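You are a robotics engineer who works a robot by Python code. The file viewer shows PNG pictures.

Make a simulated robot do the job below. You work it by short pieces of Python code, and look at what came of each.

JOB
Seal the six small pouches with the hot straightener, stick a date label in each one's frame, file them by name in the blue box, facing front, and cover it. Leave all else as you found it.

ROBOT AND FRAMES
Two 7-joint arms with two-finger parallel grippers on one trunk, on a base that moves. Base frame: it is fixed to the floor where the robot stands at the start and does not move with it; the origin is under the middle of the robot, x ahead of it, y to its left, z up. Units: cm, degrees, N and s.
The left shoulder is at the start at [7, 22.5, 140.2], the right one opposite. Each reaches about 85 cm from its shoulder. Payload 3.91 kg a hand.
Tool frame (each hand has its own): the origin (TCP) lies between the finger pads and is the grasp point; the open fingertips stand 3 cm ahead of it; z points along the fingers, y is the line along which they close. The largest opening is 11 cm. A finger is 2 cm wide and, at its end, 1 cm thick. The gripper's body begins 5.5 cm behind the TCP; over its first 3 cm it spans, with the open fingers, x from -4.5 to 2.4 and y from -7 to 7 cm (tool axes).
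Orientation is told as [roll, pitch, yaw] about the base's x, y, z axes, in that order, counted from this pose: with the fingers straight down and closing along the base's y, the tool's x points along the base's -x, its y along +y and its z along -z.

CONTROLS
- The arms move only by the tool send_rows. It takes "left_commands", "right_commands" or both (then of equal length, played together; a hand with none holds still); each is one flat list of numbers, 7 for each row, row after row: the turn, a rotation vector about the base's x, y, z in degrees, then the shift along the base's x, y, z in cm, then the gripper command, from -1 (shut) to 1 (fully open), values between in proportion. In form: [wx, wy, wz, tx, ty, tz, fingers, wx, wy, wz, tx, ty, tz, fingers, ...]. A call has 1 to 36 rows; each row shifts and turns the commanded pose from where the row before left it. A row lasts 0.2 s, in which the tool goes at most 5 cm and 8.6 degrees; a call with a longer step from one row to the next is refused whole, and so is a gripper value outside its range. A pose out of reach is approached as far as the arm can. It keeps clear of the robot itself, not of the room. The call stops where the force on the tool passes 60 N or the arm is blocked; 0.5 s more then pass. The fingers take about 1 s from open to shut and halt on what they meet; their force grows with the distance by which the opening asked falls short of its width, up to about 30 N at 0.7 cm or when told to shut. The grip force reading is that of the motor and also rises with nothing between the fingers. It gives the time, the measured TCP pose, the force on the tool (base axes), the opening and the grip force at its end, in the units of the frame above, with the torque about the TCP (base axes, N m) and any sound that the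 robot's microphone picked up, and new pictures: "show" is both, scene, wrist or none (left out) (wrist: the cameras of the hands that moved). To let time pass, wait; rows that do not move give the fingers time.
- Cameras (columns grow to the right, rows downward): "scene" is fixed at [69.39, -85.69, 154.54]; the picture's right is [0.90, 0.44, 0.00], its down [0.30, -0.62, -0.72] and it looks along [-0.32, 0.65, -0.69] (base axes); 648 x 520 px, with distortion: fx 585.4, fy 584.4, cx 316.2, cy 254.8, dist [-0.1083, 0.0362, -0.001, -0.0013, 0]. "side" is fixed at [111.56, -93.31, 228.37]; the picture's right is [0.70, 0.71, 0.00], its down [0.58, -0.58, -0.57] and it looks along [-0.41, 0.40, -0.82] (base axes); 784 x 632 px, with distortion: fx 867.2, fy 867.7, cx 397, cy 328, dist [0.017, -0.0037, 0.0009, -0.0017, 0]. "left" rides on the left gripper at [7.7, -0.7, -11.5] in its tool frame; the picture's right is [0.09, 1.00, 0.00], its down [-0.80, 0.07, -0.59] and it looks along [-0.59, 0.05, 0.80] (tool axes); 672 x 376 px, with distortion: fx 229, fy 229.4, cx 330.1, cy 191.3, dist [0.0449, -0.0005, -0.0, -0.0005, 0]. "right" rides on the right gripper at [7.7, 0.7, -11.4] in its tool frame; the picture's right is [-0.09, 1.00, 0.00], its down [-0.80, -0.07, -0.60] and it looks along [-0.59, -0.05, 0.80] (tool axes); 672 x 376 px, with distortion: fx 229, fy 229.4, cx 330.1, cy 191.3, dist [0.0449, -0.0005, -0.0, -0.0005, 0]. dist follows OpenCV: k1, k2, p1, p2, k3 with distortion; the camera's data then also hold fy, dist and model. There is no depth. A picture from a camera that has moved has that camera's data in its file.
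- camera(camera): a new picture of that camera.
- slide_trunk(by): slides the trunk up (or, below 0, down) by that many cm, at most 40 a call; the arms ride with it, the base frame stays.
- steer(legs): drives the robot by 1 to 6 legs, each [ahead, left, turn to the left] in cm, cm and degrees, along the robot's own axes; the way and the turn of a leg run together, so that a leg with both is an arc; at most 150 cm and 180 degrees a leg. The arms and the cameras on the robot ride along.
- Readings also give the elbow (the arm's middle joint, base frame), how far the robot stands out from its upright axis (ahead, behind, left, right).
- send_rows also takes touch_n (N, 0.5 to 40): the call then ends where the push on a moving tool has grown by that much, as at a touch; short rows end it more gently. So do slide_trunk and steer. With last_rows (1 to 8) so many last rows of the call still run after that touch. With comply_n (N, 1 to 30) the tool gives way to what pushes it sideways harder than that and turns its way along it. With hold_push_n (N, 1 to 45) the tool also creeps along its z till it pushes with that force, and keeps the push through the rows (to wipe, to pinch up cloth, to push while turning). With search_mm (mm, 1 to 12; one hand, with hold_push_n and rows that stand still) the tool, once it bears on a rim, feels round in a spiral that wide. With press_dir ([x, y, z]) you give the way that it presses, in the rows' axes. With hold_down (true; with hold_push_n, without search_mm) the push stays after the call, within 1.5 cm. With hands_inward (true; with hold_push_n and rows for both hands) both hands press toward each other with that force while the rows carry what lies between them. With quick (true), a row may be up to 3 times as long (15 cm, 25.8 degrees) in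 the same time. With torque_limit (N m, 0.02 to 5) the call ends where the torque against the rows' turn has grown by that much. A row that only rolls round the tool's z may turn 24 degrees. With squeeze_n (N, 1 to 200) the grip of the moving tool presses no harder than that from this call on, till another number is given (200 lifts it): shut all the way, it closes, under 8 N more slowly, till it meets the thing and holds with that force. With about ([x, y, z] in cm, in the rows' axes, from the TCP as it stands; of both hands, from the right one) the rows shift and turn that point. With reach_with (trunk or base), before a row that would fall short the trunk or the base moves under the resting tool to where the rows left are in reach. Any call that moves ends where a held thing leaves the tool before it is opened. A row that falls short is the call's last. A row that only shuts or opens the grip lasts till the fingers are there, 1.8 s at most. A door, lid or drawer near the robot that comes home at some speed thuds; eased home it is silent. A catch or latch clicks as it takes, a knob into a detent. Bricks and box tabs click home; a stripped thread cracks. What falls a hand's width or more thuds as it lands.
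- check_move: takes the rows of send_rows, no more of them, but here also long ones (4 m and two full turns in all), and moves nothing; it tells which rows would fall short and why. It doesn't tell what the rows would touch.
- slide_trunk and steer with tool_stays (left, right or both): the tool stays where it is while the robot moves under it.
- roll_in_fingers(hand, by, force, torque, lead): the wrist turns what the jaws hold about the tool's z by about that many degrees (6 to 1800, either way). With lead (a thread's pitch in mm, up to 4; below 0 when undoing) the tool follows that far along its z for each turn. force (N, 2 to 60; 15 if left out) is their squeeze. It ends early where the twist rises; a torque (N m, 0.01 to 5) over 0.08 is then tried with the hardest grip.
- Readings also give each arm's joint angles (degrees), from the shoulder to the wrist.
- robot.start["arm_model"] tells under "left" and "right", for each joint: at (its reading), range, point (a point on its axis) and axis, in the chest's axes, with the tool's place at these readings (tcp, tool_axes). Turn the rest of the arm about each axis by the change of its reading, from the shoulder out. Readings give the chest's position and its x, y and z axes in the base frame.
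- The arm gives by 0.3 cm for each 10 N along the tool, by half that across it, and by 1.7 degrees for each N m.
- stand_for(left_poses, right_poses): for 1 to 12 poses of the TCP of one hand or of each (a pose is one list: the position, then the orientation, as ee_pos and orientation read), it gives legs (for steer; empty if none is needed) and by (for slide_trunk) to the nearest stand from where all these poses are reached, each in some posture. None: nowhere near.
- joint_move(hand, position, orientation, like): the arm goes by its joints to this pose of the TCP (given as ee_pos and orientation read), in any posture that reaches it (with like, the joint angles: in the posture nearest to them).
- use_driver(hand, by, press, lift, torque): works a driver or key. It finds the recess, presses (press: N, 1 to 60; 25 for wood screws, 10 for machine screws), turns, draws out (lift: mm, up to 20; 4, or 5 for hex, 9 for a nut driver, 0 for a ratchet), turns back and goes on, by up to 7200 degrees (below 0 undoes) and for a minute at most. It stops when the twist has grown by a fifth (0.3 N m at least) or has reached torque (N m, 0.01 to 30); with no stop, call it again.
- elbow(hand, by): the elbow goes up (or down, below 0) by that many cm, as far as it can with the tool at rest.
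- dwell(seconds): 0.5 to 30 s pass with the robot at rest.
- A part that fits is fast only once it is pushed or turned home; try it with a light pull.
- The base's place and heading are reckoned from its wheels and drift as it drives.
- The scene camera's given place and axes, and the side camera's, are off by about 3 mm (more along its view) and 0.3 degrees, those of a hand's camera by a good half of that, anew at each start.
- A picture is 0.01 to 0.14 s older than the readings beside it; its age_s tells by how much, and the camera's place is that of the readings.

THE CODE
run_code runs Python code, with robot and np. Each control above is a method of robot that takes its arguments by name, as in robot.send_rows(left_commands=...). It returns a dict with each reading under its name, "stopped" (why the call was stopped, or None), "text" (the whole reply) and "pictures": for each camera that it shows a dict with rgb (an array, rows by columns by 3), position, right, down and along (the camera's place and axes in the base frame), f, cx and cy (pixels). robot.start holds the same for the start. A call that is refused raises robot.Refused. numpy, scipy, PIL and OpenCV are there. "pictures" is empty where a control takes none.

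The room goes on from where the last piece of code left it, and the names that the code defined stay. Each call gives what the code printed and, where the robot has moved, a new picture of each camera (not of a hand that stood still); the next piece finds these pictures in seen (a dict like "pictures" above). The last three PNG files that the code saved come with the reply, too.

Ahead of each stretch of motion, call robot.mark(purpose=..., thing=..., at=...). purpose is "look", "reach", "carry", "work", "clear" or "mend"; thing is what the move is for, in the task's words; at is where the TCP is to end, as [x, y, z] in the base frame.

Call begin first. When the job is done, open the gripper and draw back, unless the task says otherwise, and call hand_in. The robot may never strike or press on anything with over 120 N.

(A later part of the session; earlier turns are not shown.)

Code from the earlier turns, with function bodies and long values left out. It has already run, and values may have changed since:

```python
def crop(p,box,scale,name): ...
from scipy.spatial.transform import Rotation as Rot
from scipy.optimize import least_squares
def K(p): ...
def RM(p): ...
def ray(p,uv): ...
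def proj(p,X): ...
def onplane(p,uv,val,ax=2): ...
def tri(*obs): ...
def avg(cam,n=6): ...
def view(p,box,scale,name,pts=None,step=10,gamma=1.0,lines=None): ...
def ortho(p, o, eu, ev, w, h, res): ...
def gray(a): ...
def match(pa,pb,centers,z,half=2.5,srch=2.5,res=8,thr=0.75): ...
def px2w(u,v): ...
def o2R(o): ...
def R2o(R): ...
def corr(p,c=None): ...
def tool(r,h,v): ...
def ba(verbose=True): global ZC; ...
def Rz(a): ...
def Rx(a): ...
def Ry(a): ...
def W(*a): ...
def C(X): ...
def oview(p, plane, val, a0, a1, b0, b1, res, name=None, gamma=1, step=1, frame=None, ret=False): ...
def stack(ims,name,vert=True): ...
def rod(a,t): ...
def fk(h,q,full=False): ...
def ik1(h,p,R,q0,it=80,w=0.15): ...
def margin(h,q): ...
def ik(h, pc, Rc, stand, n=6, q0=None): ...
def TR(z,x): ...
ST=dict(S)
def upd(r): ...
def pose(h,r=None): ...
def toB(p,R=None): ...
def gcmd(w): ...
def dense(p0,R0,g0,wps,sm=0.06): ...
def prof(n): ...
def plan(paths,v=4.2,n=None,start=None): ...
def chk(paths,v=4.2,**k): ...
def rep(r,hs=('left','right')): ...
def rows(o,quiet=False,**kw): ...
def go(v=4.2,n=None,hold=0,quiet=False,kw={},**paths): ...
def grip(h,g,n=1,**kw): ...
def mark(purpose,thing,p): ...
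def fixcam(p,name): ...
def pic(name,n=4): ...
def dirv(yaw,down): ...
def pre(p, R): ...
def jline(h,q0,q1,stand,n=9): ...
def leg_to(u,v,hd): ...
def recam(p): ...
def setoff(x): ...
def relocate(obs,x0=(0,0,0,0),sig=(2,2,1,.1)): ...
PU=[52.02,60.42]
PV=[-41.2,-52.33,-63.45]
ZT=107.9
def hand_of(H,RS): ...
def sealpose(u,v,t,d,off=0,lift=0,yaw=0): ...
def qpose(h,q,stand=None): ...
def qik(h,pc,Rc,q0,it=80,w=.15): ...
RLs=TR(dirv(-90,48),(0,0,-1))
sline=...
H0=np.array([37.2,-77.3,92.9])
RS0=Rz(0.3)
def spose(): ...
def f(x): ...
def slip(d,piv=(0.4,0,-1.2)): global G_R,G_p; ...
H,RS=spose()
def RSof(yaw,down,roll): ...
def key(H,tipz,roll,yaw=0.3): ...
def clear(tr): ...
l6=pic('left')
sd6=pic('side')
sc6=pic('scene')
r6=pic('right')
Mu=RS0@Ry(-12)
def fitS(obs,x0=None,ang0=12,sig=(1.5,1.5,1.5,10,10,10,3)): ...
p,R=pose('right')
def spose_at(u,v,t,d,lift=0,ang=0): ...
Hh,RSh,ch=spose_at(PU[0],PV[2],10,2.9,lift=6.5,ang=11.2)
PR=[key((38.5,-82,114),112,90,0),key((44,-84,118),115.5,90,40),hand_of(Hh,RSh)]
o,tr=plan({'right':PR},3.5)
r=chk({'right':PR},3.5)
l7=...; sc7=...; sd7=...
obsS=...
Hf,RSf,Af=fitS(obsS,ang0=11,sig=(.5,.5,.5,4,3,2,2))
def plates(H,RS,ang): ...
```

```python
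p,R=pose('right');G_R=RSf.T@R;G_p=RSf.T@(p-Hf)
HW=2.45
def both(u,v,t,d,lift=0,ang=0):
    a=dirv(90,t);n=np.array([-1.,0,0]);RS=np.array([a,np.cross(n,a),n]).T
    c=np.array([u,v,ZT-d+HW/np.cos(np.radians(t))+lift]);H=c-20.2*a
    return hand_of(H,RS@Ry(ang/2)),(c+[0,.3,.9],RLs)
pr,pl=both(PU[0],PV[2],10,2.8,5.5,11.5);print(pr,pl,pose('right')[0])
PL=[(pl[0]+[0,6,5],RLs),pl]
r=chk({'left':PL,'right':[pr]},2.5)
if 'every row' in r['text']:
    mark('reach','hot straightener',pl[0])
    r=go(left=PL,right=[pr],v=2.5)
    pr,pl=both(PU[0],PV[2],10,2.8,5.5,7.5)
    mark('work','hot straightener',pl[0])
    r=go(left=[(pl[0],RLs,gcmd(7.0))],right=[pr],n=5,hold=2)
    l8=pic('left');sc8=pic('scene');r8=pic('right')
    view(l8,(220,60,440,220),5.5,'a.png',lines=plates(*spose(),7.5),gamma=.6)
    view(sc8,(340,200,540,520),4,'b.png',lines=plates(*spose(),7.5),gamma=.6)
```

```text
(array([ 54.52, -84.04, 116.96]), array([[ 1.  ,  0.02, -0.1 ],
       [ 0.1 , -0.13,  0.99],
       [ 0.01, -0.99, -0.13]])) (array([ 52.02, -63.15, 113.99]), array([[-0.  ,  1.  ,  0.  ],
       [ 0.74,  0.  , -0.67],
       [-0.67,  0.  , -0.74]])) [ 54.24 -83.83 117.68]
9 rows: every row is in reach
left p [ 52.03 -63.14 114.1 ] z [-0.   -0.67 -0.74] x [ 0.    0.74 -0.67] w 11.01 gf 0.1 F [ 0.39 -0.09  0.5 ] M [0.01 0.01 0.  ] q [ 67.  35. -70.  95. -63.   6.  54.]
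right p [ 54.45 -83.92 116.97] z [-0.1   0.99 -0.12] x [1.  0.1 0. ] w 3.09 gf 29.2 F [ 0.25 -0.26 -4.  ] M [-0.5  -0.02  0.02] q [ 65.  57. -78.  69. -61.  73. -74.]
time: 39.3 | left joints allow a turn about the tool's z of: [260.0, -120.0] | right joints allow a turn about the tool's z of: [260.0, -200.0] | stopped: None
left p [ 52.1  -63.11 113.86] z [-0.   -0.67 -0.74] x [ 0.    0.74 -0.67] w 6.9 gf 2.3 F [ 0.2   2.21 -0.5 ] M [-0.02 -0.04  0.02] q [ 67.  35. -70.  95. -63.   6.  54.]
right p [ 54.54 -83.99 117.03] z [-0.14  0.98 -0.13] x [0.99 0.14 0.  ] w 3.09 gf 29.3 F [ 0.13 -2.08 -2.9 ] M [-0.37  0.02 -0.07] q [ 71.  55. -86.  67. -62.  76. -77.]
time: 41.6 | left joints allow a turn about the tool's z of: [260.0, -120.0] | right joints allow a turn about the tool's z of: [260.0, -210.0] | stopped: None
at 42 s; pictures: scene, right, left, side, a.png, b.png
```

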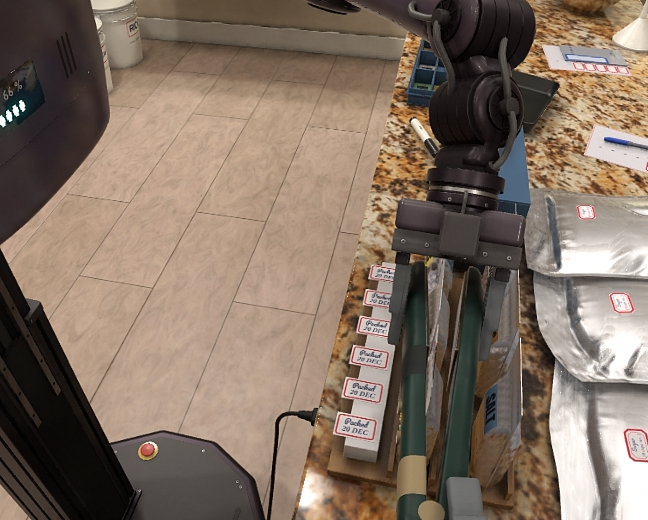

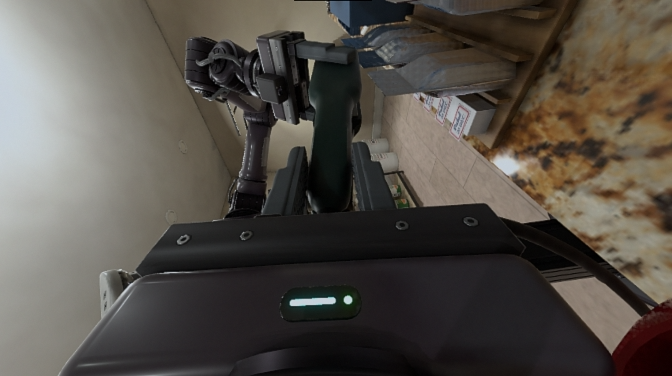

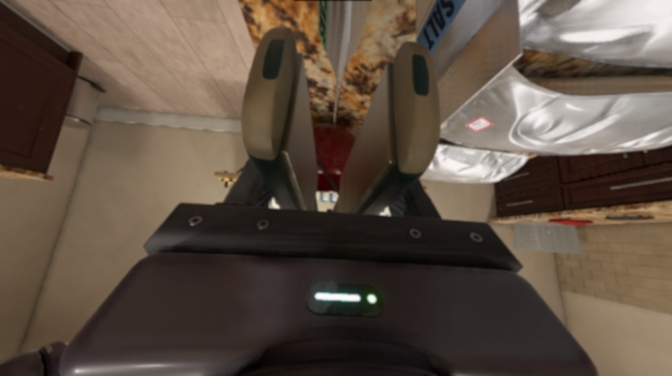

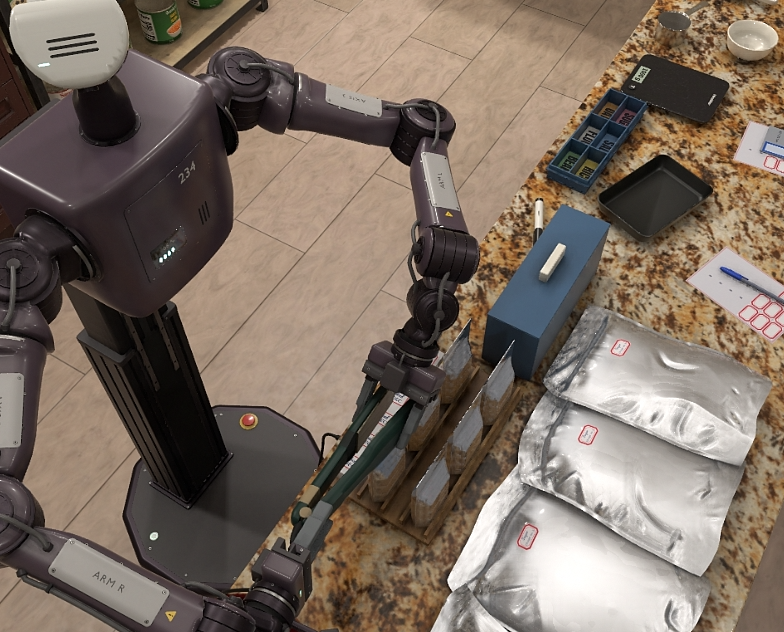

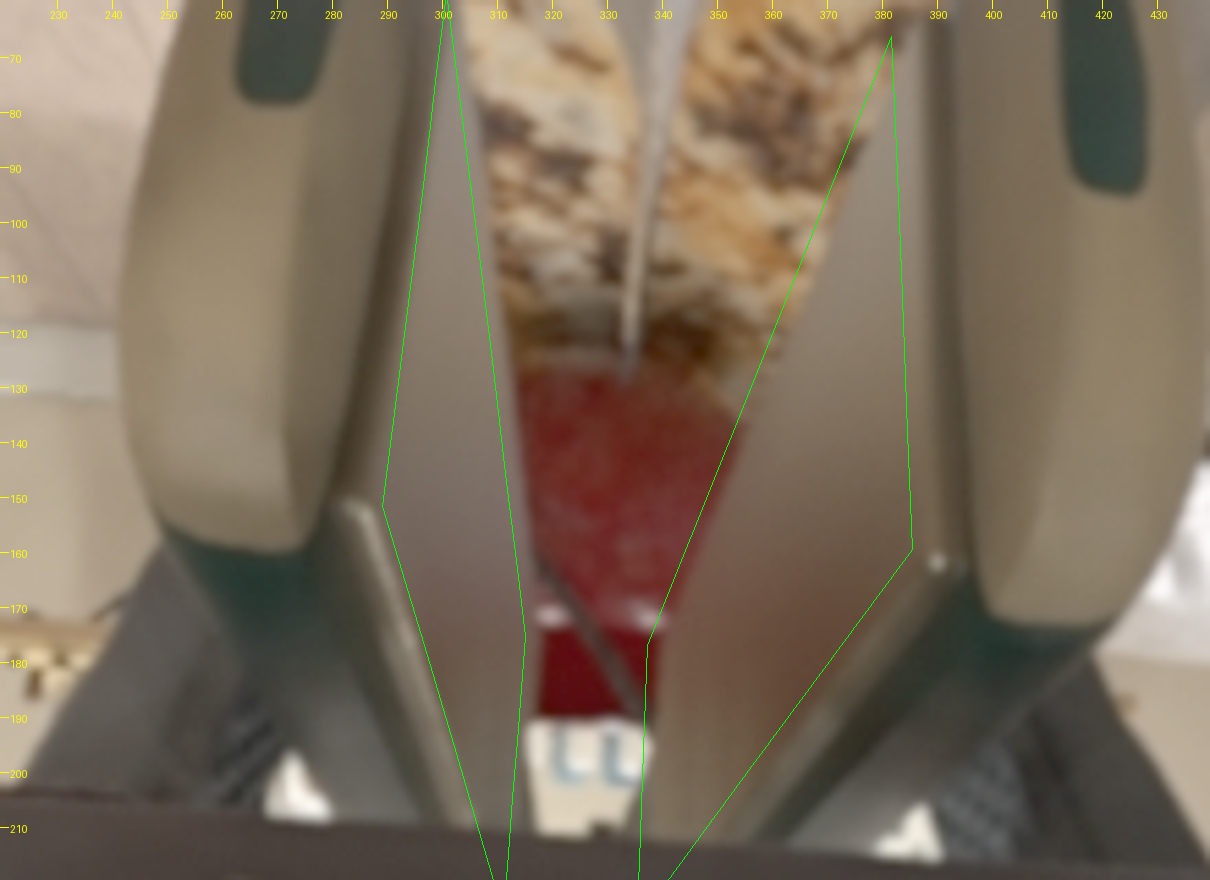

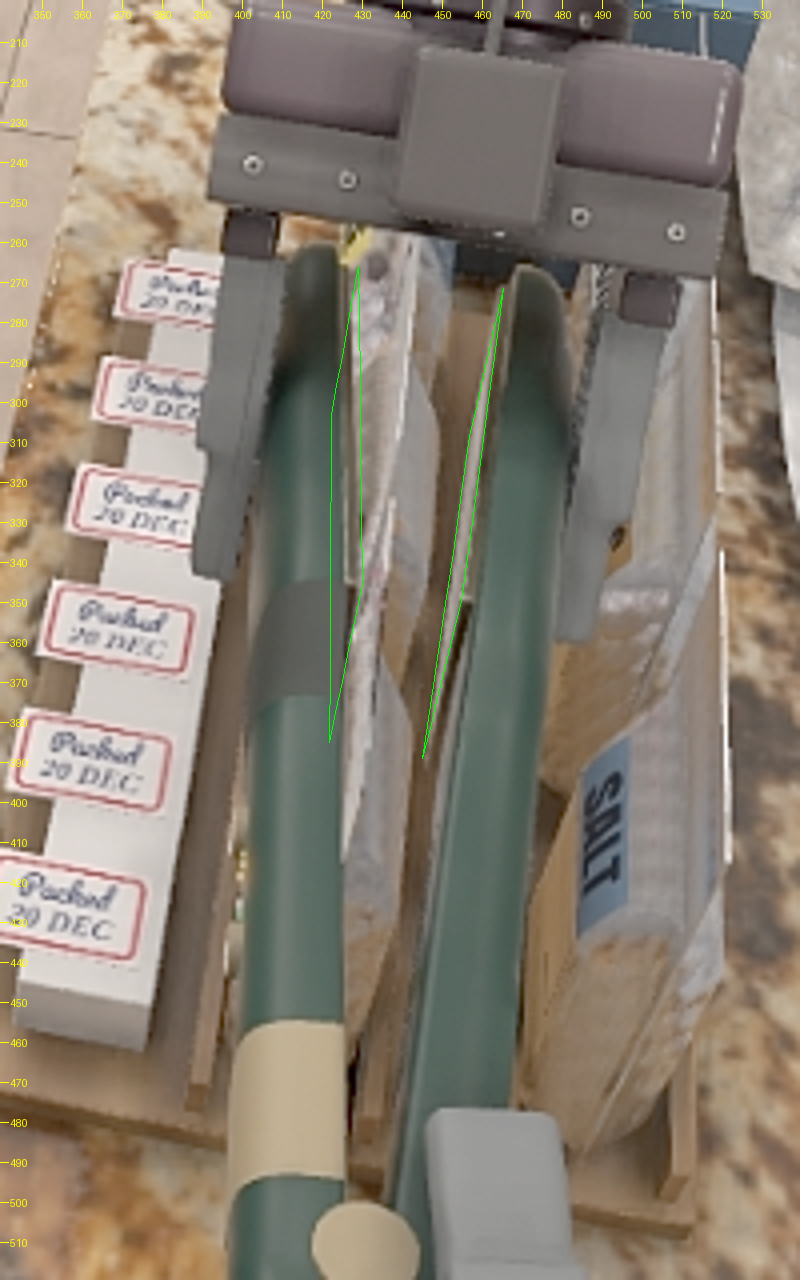

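```python
Hc,RSc=spose();print(Hc,RSc.T,G_p,G_R[:,2])
piv=np.array([2.5,0,-1.1]);Gp_a,GR_a=G_p.copy(),G_R.copy()
wps=[]
for d in (6,12,18):
    wps.append((Hc+RSc@(piv+Ry(d)@(Gp_a-piv)),RSc@Ry(d)@GR_a))
r=chk({'right':wps},2.5)
if 'every row' in r['text']:
    mark('mend','hot straightener',wps[-1][0])
    r=go(right=wps,v=2.2,hold=2);rep(r,['left'])
    G_p=piv+Ry(17.3)@(Gp_a-piv);G_R=Ry(17.3)@GR_a
    l9=pic('left');sc9=pic('scene');r9=pic('right');sd9=pic('side')
    view(r9,(270,30,400,220),5,'a.png',gamma=.45,lines=sline(*spose(),8))
    view(sc9,(340,200,540,520),4,'b.png',lines=plates(*spose(),8),pts=[W(spose()[0]+spose()[1]@[0,-1.65,0])],gamma=.6)
    view(sd9,(270,360,450,560),5,'c.png',lines=plates(*spose(),8),pts=[W(spose()[0]+spose()[1]@[0,-1.65,0])],gamma=.6)
```

```text
[ 52.   -83.4  116.68] [[ 0.06  0.98 -0.17]
 [ 0.   -0.17 -0.98]
 [-1.    0.06 -0.01]] [-0.49 -0.24 -2.57] [ 0.98 -0.04  0.2 ]
6 rows: every row is in reach
right p [ 53.32 -84.3  117.05] z [ 0.17  0.98 -0.13] x [ 0.98 -0.17  0.05] w 3.09 gf 29.3 F [-1.11  0.97 -4.8 ] M [-0.5   0.17  0.12] q [ 29.  66. -39.  90. -42.  54. -56.]
time: 43.9 | right joints allow a turn about the tool's z of: [250.0, -130.0] | stopped: None
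left p [ 52.12 -63.11 113.9 ] z [-0.   -0.67 -0.74] x [ 0.    0.74 -0.67] w 6.97 gf 2.7 F [ 0.64 -2.1  -0.2 ] M [-0.04 -0.16  0.  ] q [ 67.  35. -70.  95. -63.   6.  54.]
time: 43.9 | right joints allow a turn about the tool's z of: [250.0, -130.0] | stopped: None
at 44 s; pictures: scene, right, side, a.png, b.png, c.png
```

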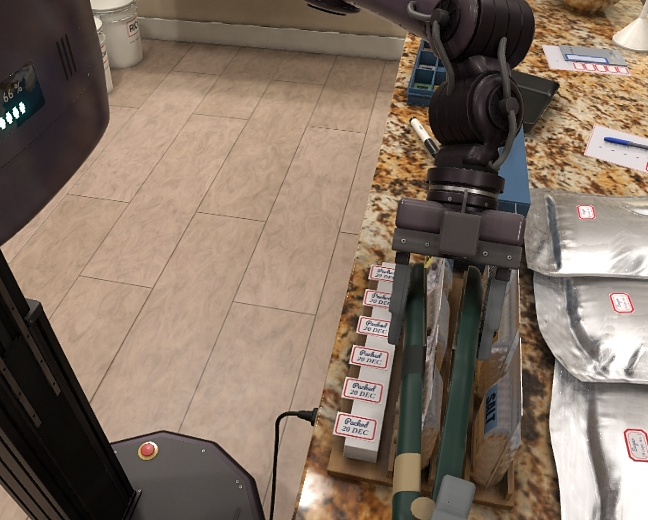

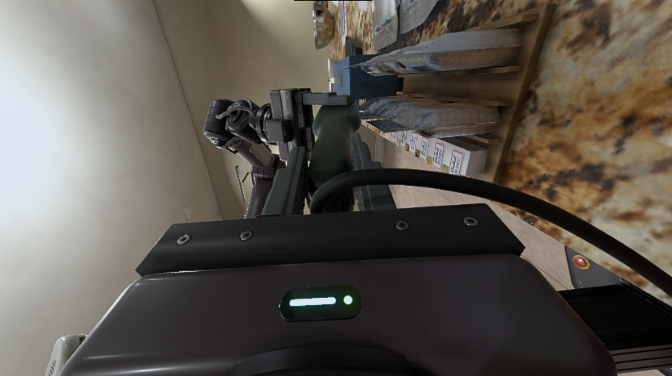

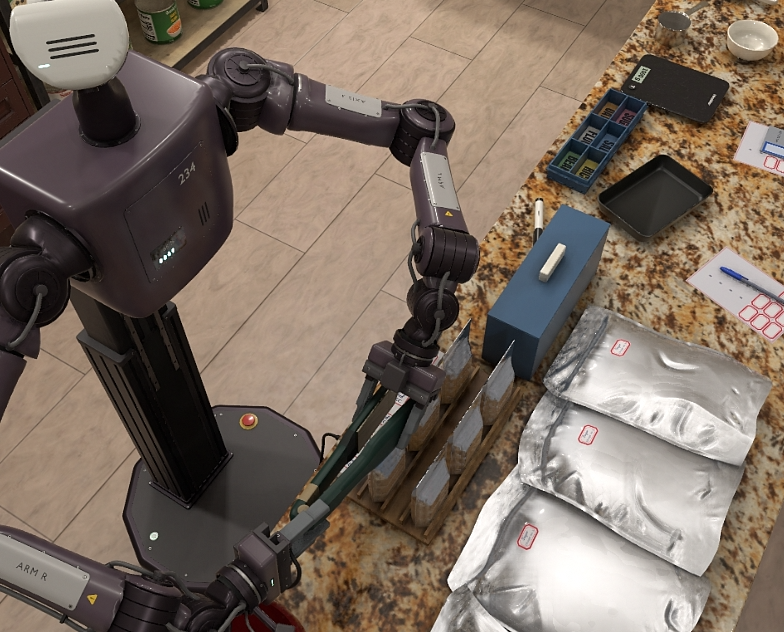

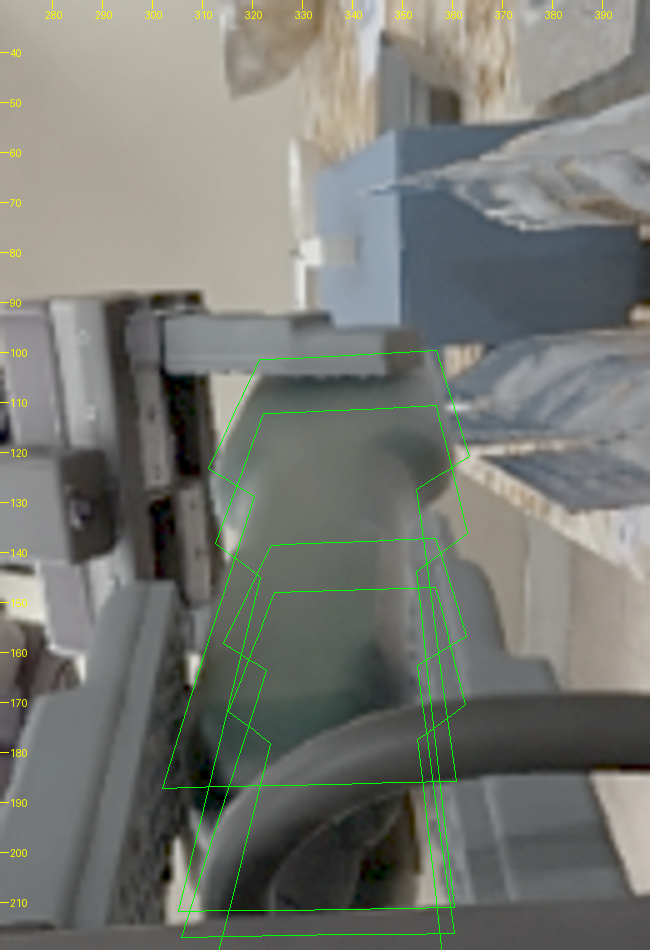

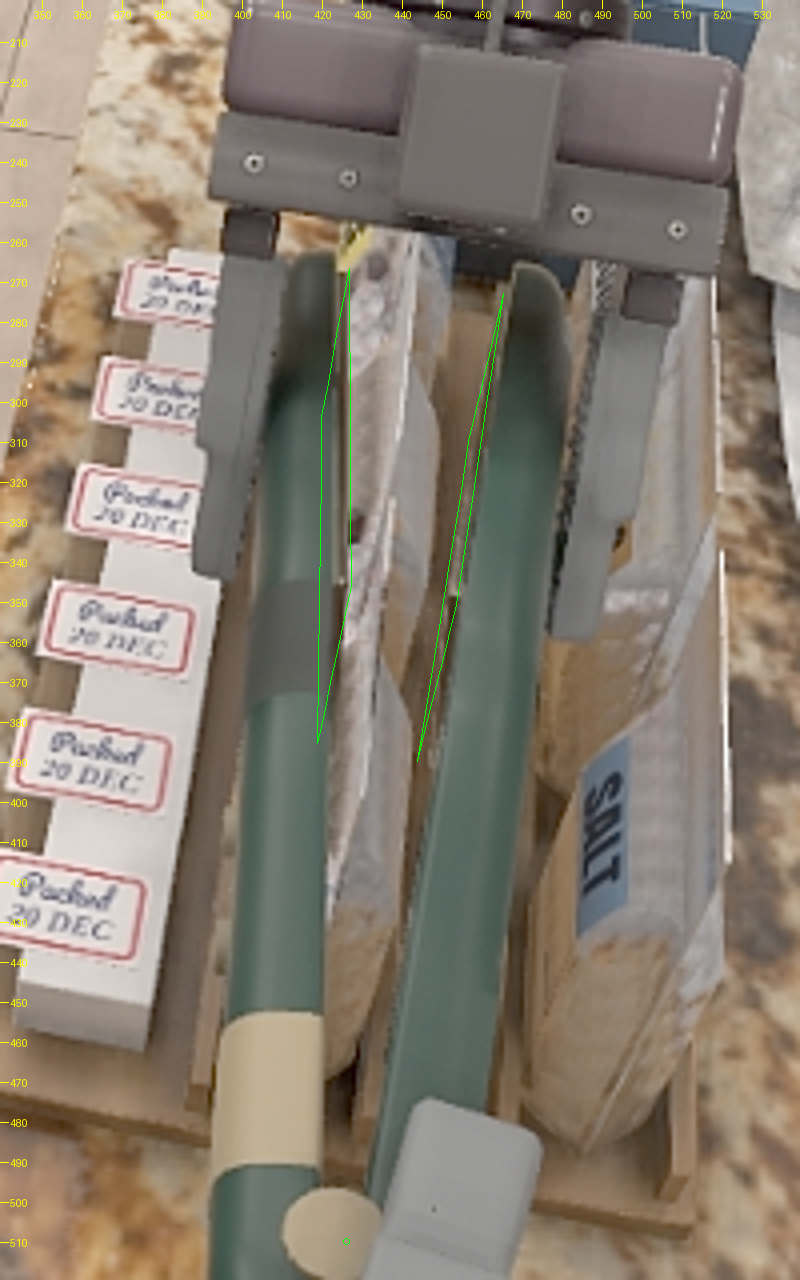

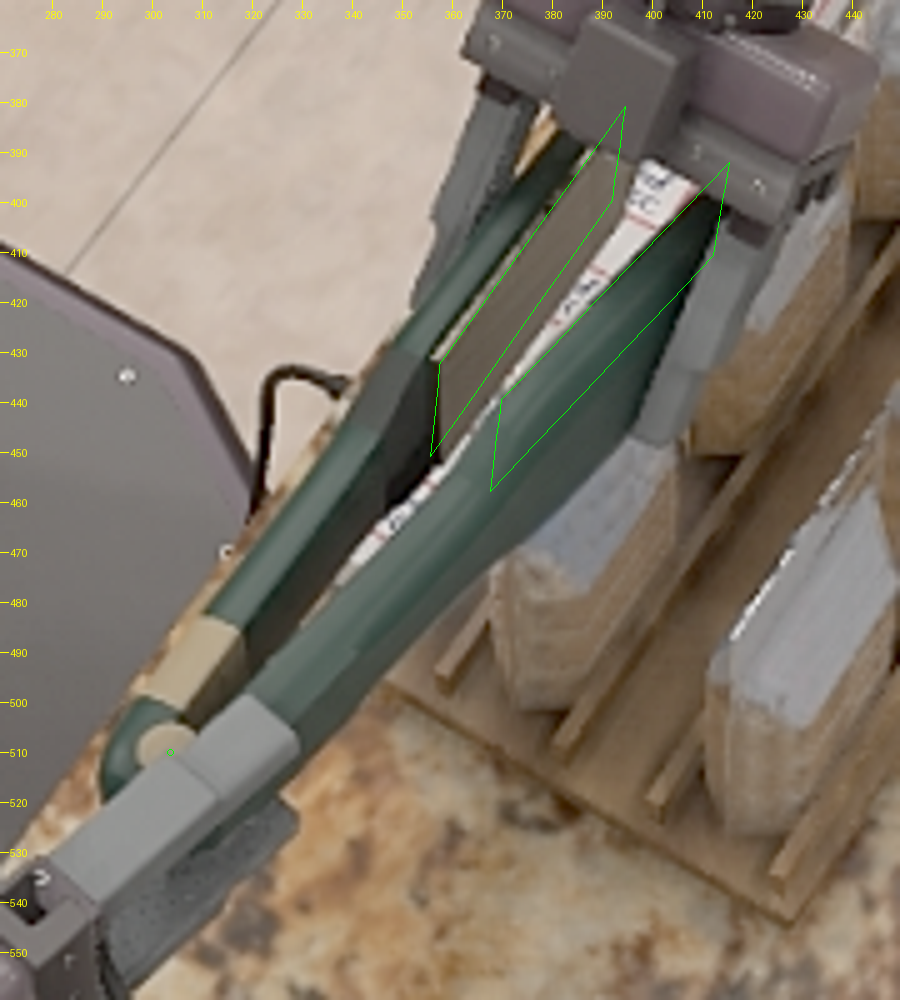

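```python
def plates(H,RS,ang):
    return [[W(H+RS@Ry(-A)@np.array([a,w,n])) for a,w in [(14.4,-HW),(26,-HW),(26,HW),(14.4,HW),(14.4,-HW)]] for A,n in((0,-.1),(ang,.1))]
obsS=[(sc9,(422.5,507.5),0,(0,-1.65,0)),(sd9,(302.5,508.7),0,(0,-1.65,0)),(sc9,(453,349),0,(14.4,-HW,-.1)),(sc9,(425,344.3),1,(14.4,-HW,.1)),(sd9,(357,431.5),1,(14.4,-HW,.1)),(sd9,(357.5,452),1,(14.4,HW,.1))]
Hf,RSf,Af=fitS(obsS,ang0=8,sig=(.5,.3,.5,3,2,2,1))
print(Hf,RSf.T,Af)
view(l9,(220,10,460,220),5,'a.png',lines=plates(Hf,RSf,Af),gamma=.6)
view(sd9,(300,380,420,480),8,'b.png',lines=plates(Hf,RSf,Af),gamma=.6)
```

```text
dx [ 0.21  0.13  0.14 -3.87  0.74 -0.8   0.05] res [-0.2 -0.   0.6 -0.1  0.1 -0.5  0.5  0.6 -0.3 -0.  -0.8  0. ]
[ 51.64 -83.26 116.5 ] [[ 0.08  0.98 -0.16]
 [ 0.07 -0.17 -0.98]
 [-0.99  0.07 -0.08]] 8.045415459545556
at 44 s; pictures: a.png, b.png
```

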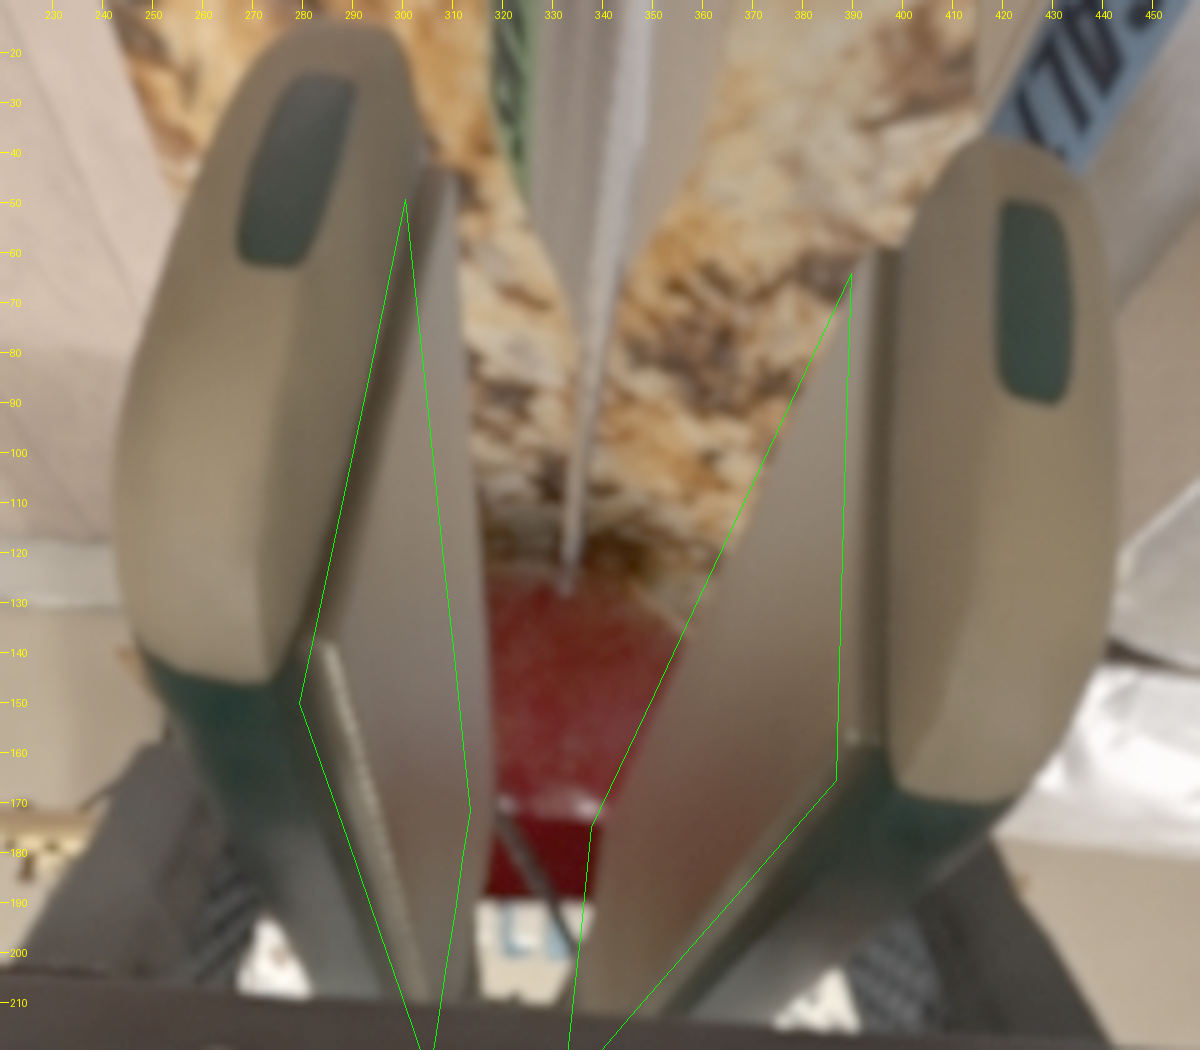

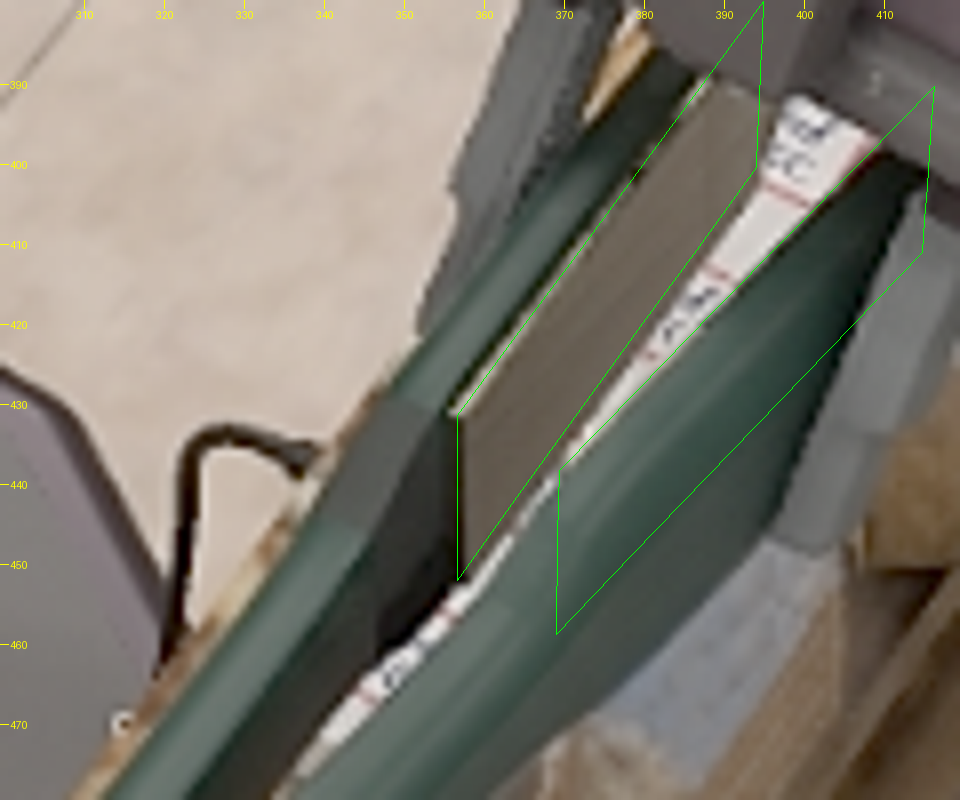

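```python
obsS+=[(l9,(287,138),1,(26,-HW,.1)),(l9,(310.5,44),1,(26,HW,.1)),(l9,(388,156),0,(26,-HW,-.1)),(l9,(392.5,59.5),0,(26,HW,-.1))]
Hf,RSf,Af=fitS(obsS,ang0=8,sig=(.5,.3,.5,3,2,2,1))
print(Hf,RSf.T,Af,'plate centre',Hf+RSf@Ry(-Af/2)@[20.2,0,0],'left',pose('left')[0])
p,R=pose('right');G_R=RSf.T@R;G_p=RSf.T@(p-Hf);print(G_p,G_R.T)
pr,pl=both(PU[0],PV[2],10,2.8,0,Af);print(pr,pl)
pr1,pl1=both(PU[0],PV[2],10,2.8,3,Af)
r=chk({'left':[pl1,pl],'right':[pr1,pr]},1.6)
```

```text
dx [ 0.23  0.04  0.13 -5.53  0.91  0.18 -0.35] res [-0.6 -1.6  0.6 -0.8 -0.4  0.4  1.4  2.1  0.4  0.8  0.3  1.7 -0.1  0.7 -0.7 -0.5 -0.3  0.2  0.4 -0. ]
[ 51.65 -83.23 116.58] [[ 0.08  0.98 -0.18]
 [ 0.09 -0.19 -0.98]
 [-0.99  0.07 -0.11]] 7.647068637715564 plate centre [ 52.01 -63.38 112.86] left [ 52.12 -63.11 113.9 ]
[-0.99 -0.1  -1.78] [[-0.09  0.07 -0.99]
 [ 0.04  1.    0.07]
 [ 0.99 -0.04 -0.09]]
(array([ 53.73, -84.42, 111.39]), array([[ 0.99, -0.06,  0.16],
       [-0.17, -0.13,  0.98],
       [-0.04, -0.99, -0.13]])) (array([ 52.02, -63.15, 108.49]), array([[-0.  ,  1.  ,  0.  ],
       [ 0.74,  0.  , -0.67],
       [-0.67,  0.  , -0.74]]))
6 rows: every row is in reach
at 44 s; pictures: scene, side
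```

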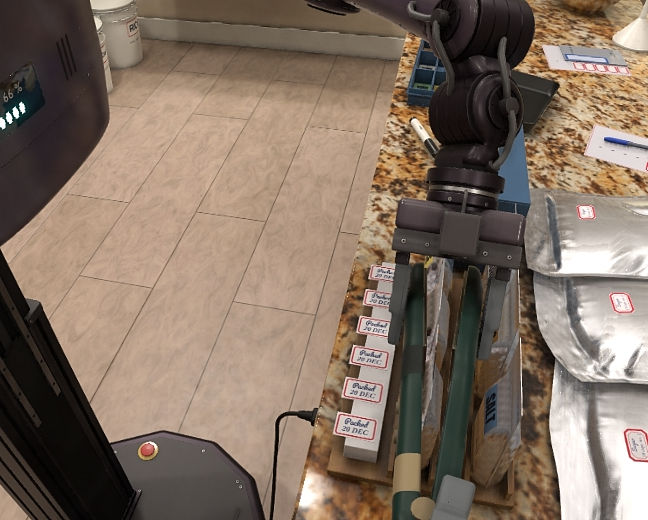

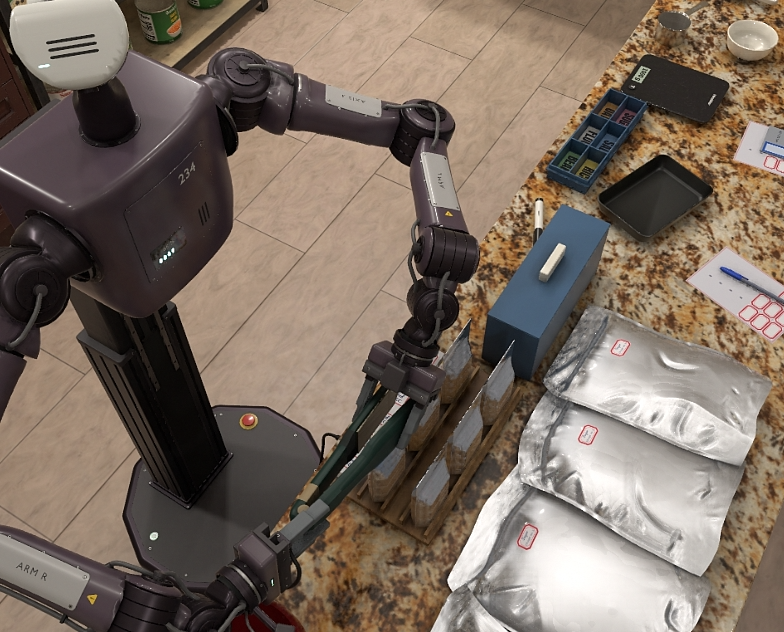

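```python
G_R=Rx(-1.8)@G_R if abs((Rx(-1.8)@G_R)[1,0])<abs(G_R[1,0]) else Rx(1.8)@G_R
print(G_R.T)
AO=7.65
pr,pl=both(PU[0],PV[2],10,2.8,0,AO);pr1,pl1=both(PU[0],PV[2],10,2.8,3,AO)
mark('carry','hot straightener onto the BEANS pouch',pr[0])
r=go(left=[pl1,pl],right=[pr1,pr],v=1.6,hold=2)
def flap(u,v): return [W(u,v+a,z) for a,z in [(-4.6,103.9),(-4.6,ZT),(4.6,ZT),(4.6,103.9),(-4.6,103.9)]]
la=pic('left');sca=pic('scene');ra=pic('right');sda=pic('side')
view(la,(220,10,460,220),5,'a.png',lines=plates(*spose(),AO)+[flap(PU[0],PV[2])],gamma=.6)
view(sda,(310,390,430,510),8,'b.png',lines=plates(*spose(),AO)+[flap(PU[0],PV[2])],gamma=.6)
view(ra,(280,40,440,200),6,'c.png',lines=[flap(PU[0],PV[2])],gamma=.6)
```

```text
[[-0.09  0.04 -1.  ]
 [ 0.04  1.    0.03]
 [ 0.99 -0.04 -0.09]]
left p [ 51.96 -63.03 108.47] z [ 0.   -0.67 -0.75] x [ 0.    0.75 -0.67] w 6.97 gf 2.8 F [ 0.76  0.64 -1.5 ] M [ 0.02 -0.08  0.01] q [ 63.  34. -74.  92. -58.   5.  49.]
right p [ 53.77 -84.28 111.32] z [ 0.16  0.98 -0.13] x [ 0.99 -0.16 -0.01] w 3.09 gf 29.1 F [-1.92 -1.2  -2.4 ] M [-0.35  0.05  0.11] q [ 33.  61. -48.  80. -44.  57. -61.]
time: 46.4 | left joints allow a turn about the tool's z of: [260.0, -130.0] | right joints allow a turn about the tool's z of: [250.0, -180.0] | stopped: None
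at 47 s; pictures: scene, right, left, side, a.png, b.png, c.png
```

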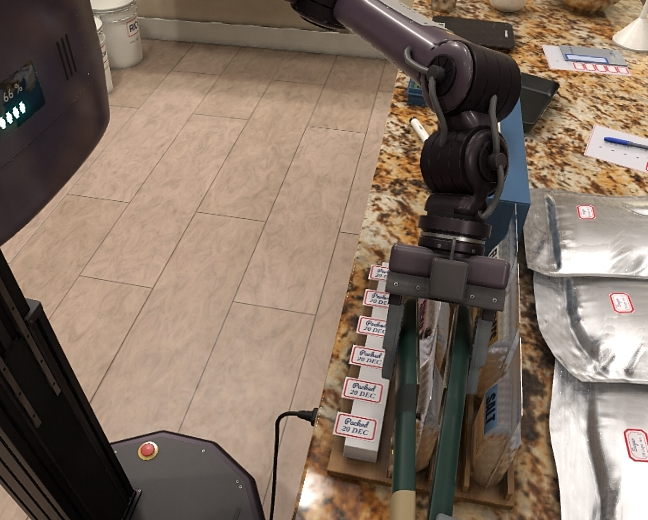

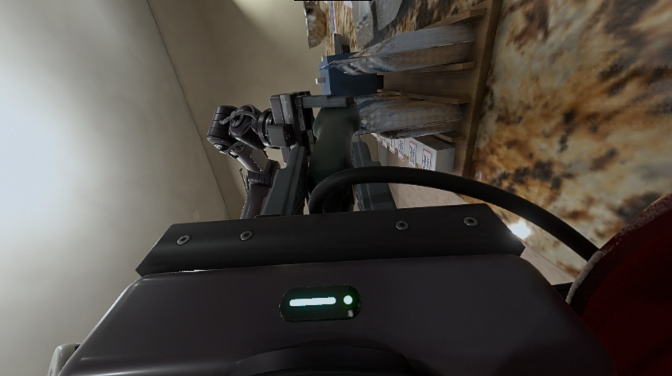

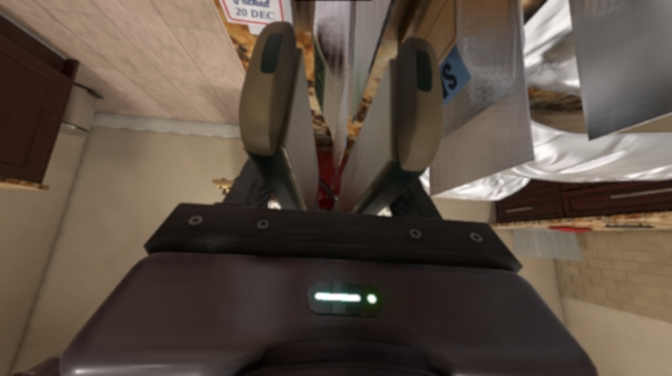

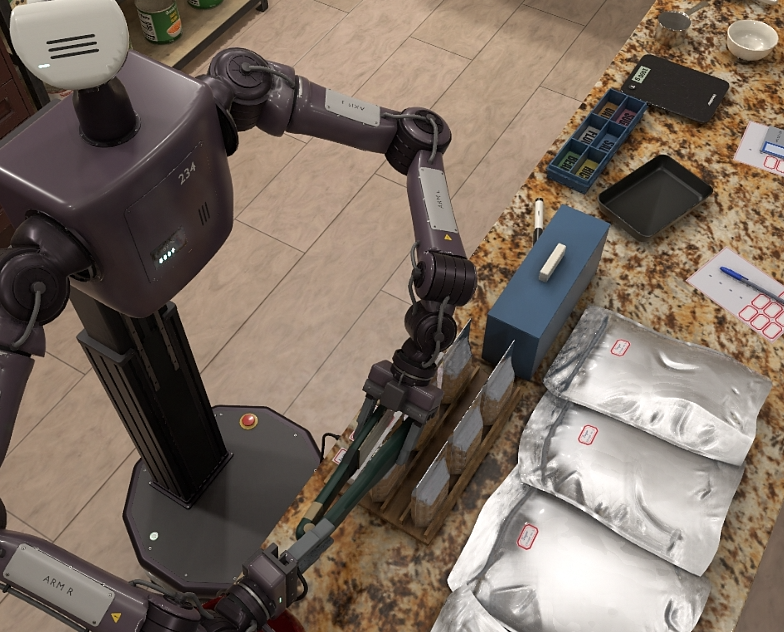

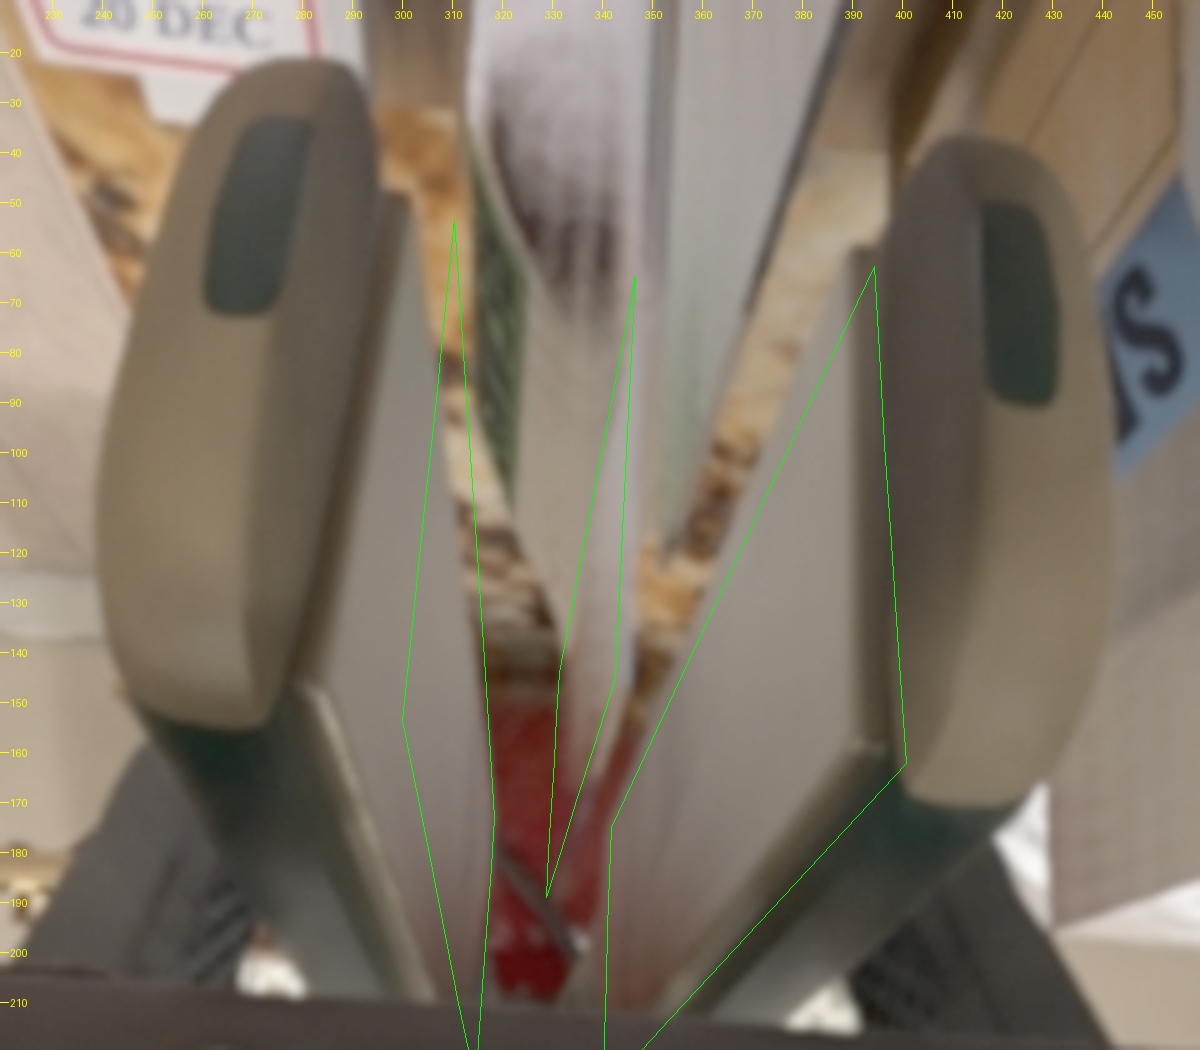

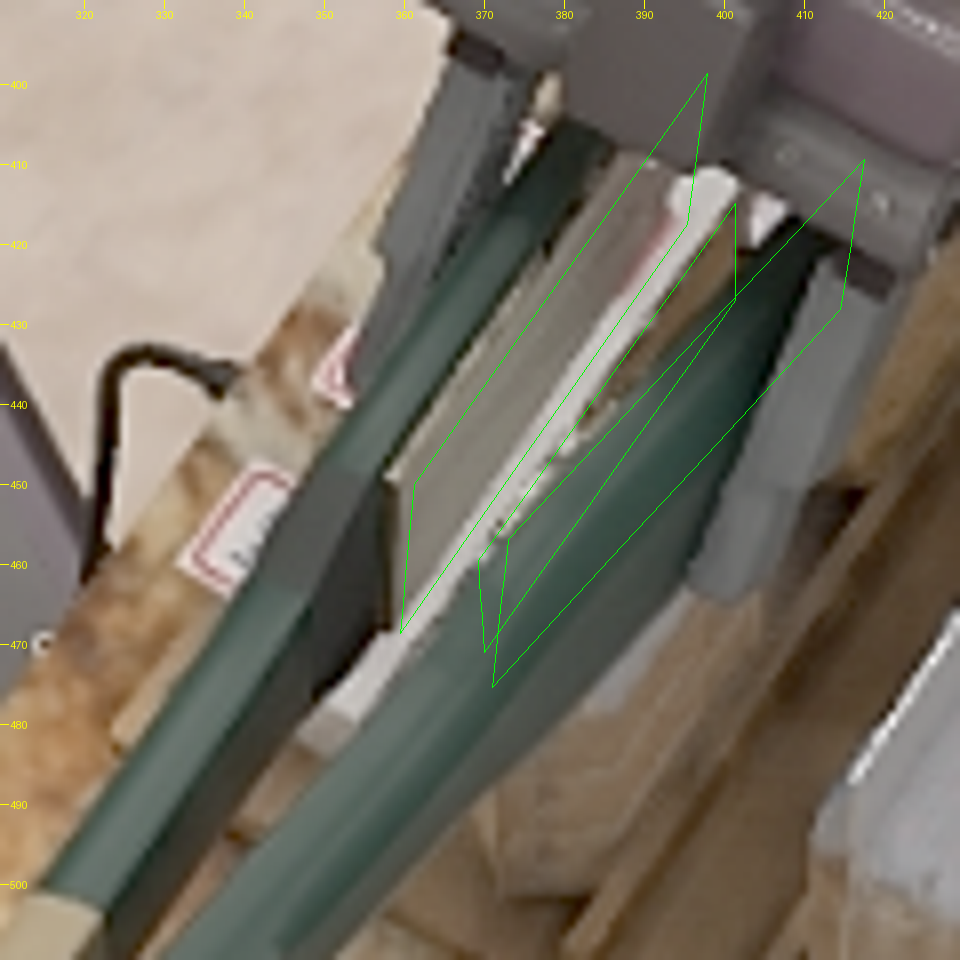

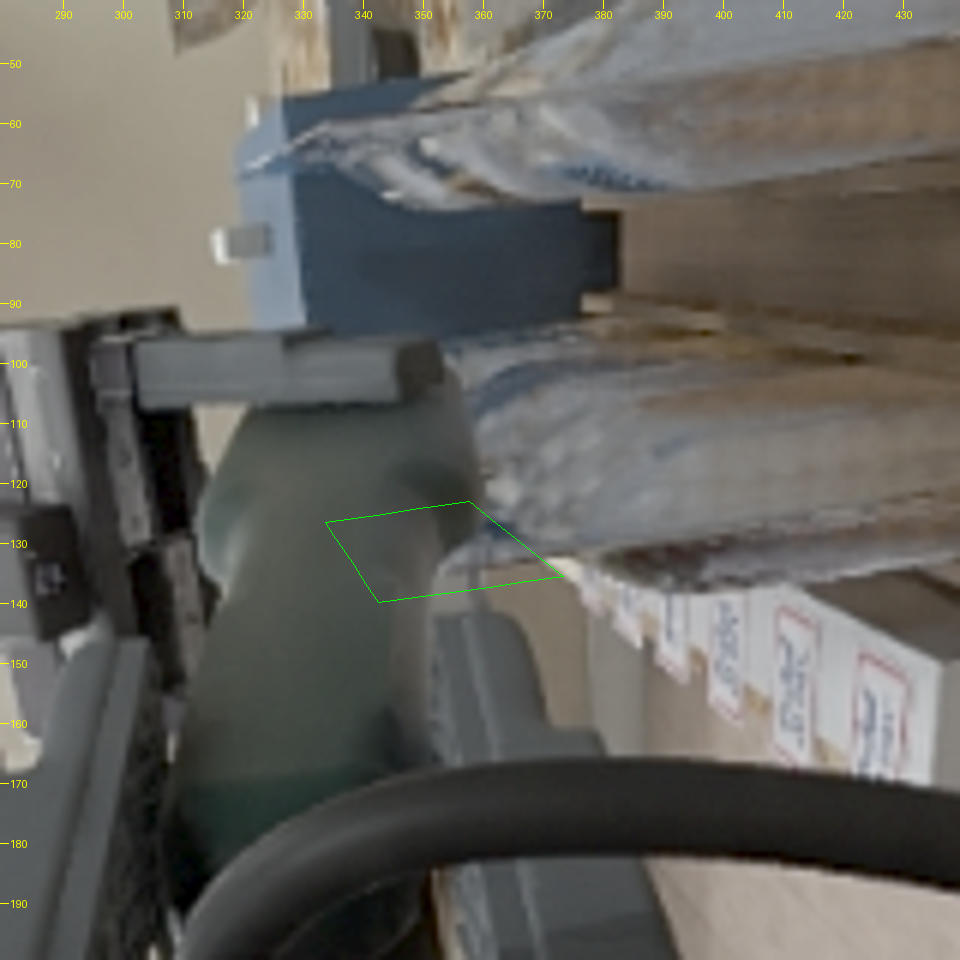

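```python
PU=[52.17,60.55]
def press(u,v,t,d,hold=15,show=True):
    pr,pl=both(u,v,t,d,0,0.3)
    o,_=plan({'left':[(pl[0],RLs,gcmd(4.0))],'right':[pr]},n=4)
    o={h:np.r_[a,np.tile([0,0,0,0,0,0,-1],(hold,1))] for h,a in o.items()}
    o['left'][4:,6]=gcmd(2.6)
    r=rows(o,quiet=not show);t1=ST['time']
    q={n:fixcam(robot.camera(camera=n)['pictures'][n],n) for n in ('left','side')}
    pr,pl=both(u,v,t,d,0,AO)
    r=go(left=[(pl[0],RLs,gcmd(7.0))],right=[pr],n=4,quiet=not show)
    return q
pr,pl=both(PU[0],PV[2],10,2.8,0,0)
mark('work','seal the BEANS pouch',pl[0])
q=press(PU[0],PV[2],10,2.8)
lb=pic('left');scb=pic('scene');sdb=pic('side')
view(q['left'],(220,10,460,220),4,'a.png',gamma=.6)
view(lb,(220,10,460,220),4,'b.png',gamma=.6)
view(scb,(380,300,500,480),6,'c.png',gamma=.7)
```

```text
left p [ 52.17 -63.25 108.52] z [-0.   -0.67 -0.75] x [-0.01  0.75 -0.67] w 4.06 gf 26.7 F [-0.37  1.93 -0.9 ] M [0.14 0.2  0.16] q [ 64.  34. -74.  91. -58.   5.  49.]
right p [ 54.07 -84.38 111.46] z [ 0.1   0.99 -0.14] x [ 0.99 -0.1  -0.02] w 3.08 gf 29.3 F [-0.95 -1.01 -1.3 ] M [-0.36  0.22  0.02] q [ 41.  60. -55.  76. -50.  60. -65.]
time: 51.3 | left joints allow a turn about the tool's z of: [260.0, -130.0] | right joints allow a turn about the tool's z of: [260.0, -180.0] | heard: click | stopped: None
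left p [ 52.16 -63.2  108.47] z [-0.   -0.67 -0.74] x [ 0.01  0.74 -0.67] w 6.91 gf 3.1 F [ 1.75 -1.33 -0.8 ] M [ 0.01 -0.06 -0.03] q [ 63.  34. -74.  91. -58.   5.  48.]
right p [ 53.84 -84.43 111.33] z [ 0.16  0.98 -0.13] x [ 0.99 -0.16 -0.01] w 3.08 gf 29.0 F [-0.84  0.81 -2.9 ] M [-0.28  0.01  0.06] q [ 34.  61. -49.  80. -45.  57. -62.]
time: 53.9 | left joints allow a turn about the tool's z of: [260.0, -140.0] | right joints allow a turn about the tool's z of: [250.0, -180.0] | stopped: None
at 54 s; pictures: scene, side, a.png, b.png, c.png
```

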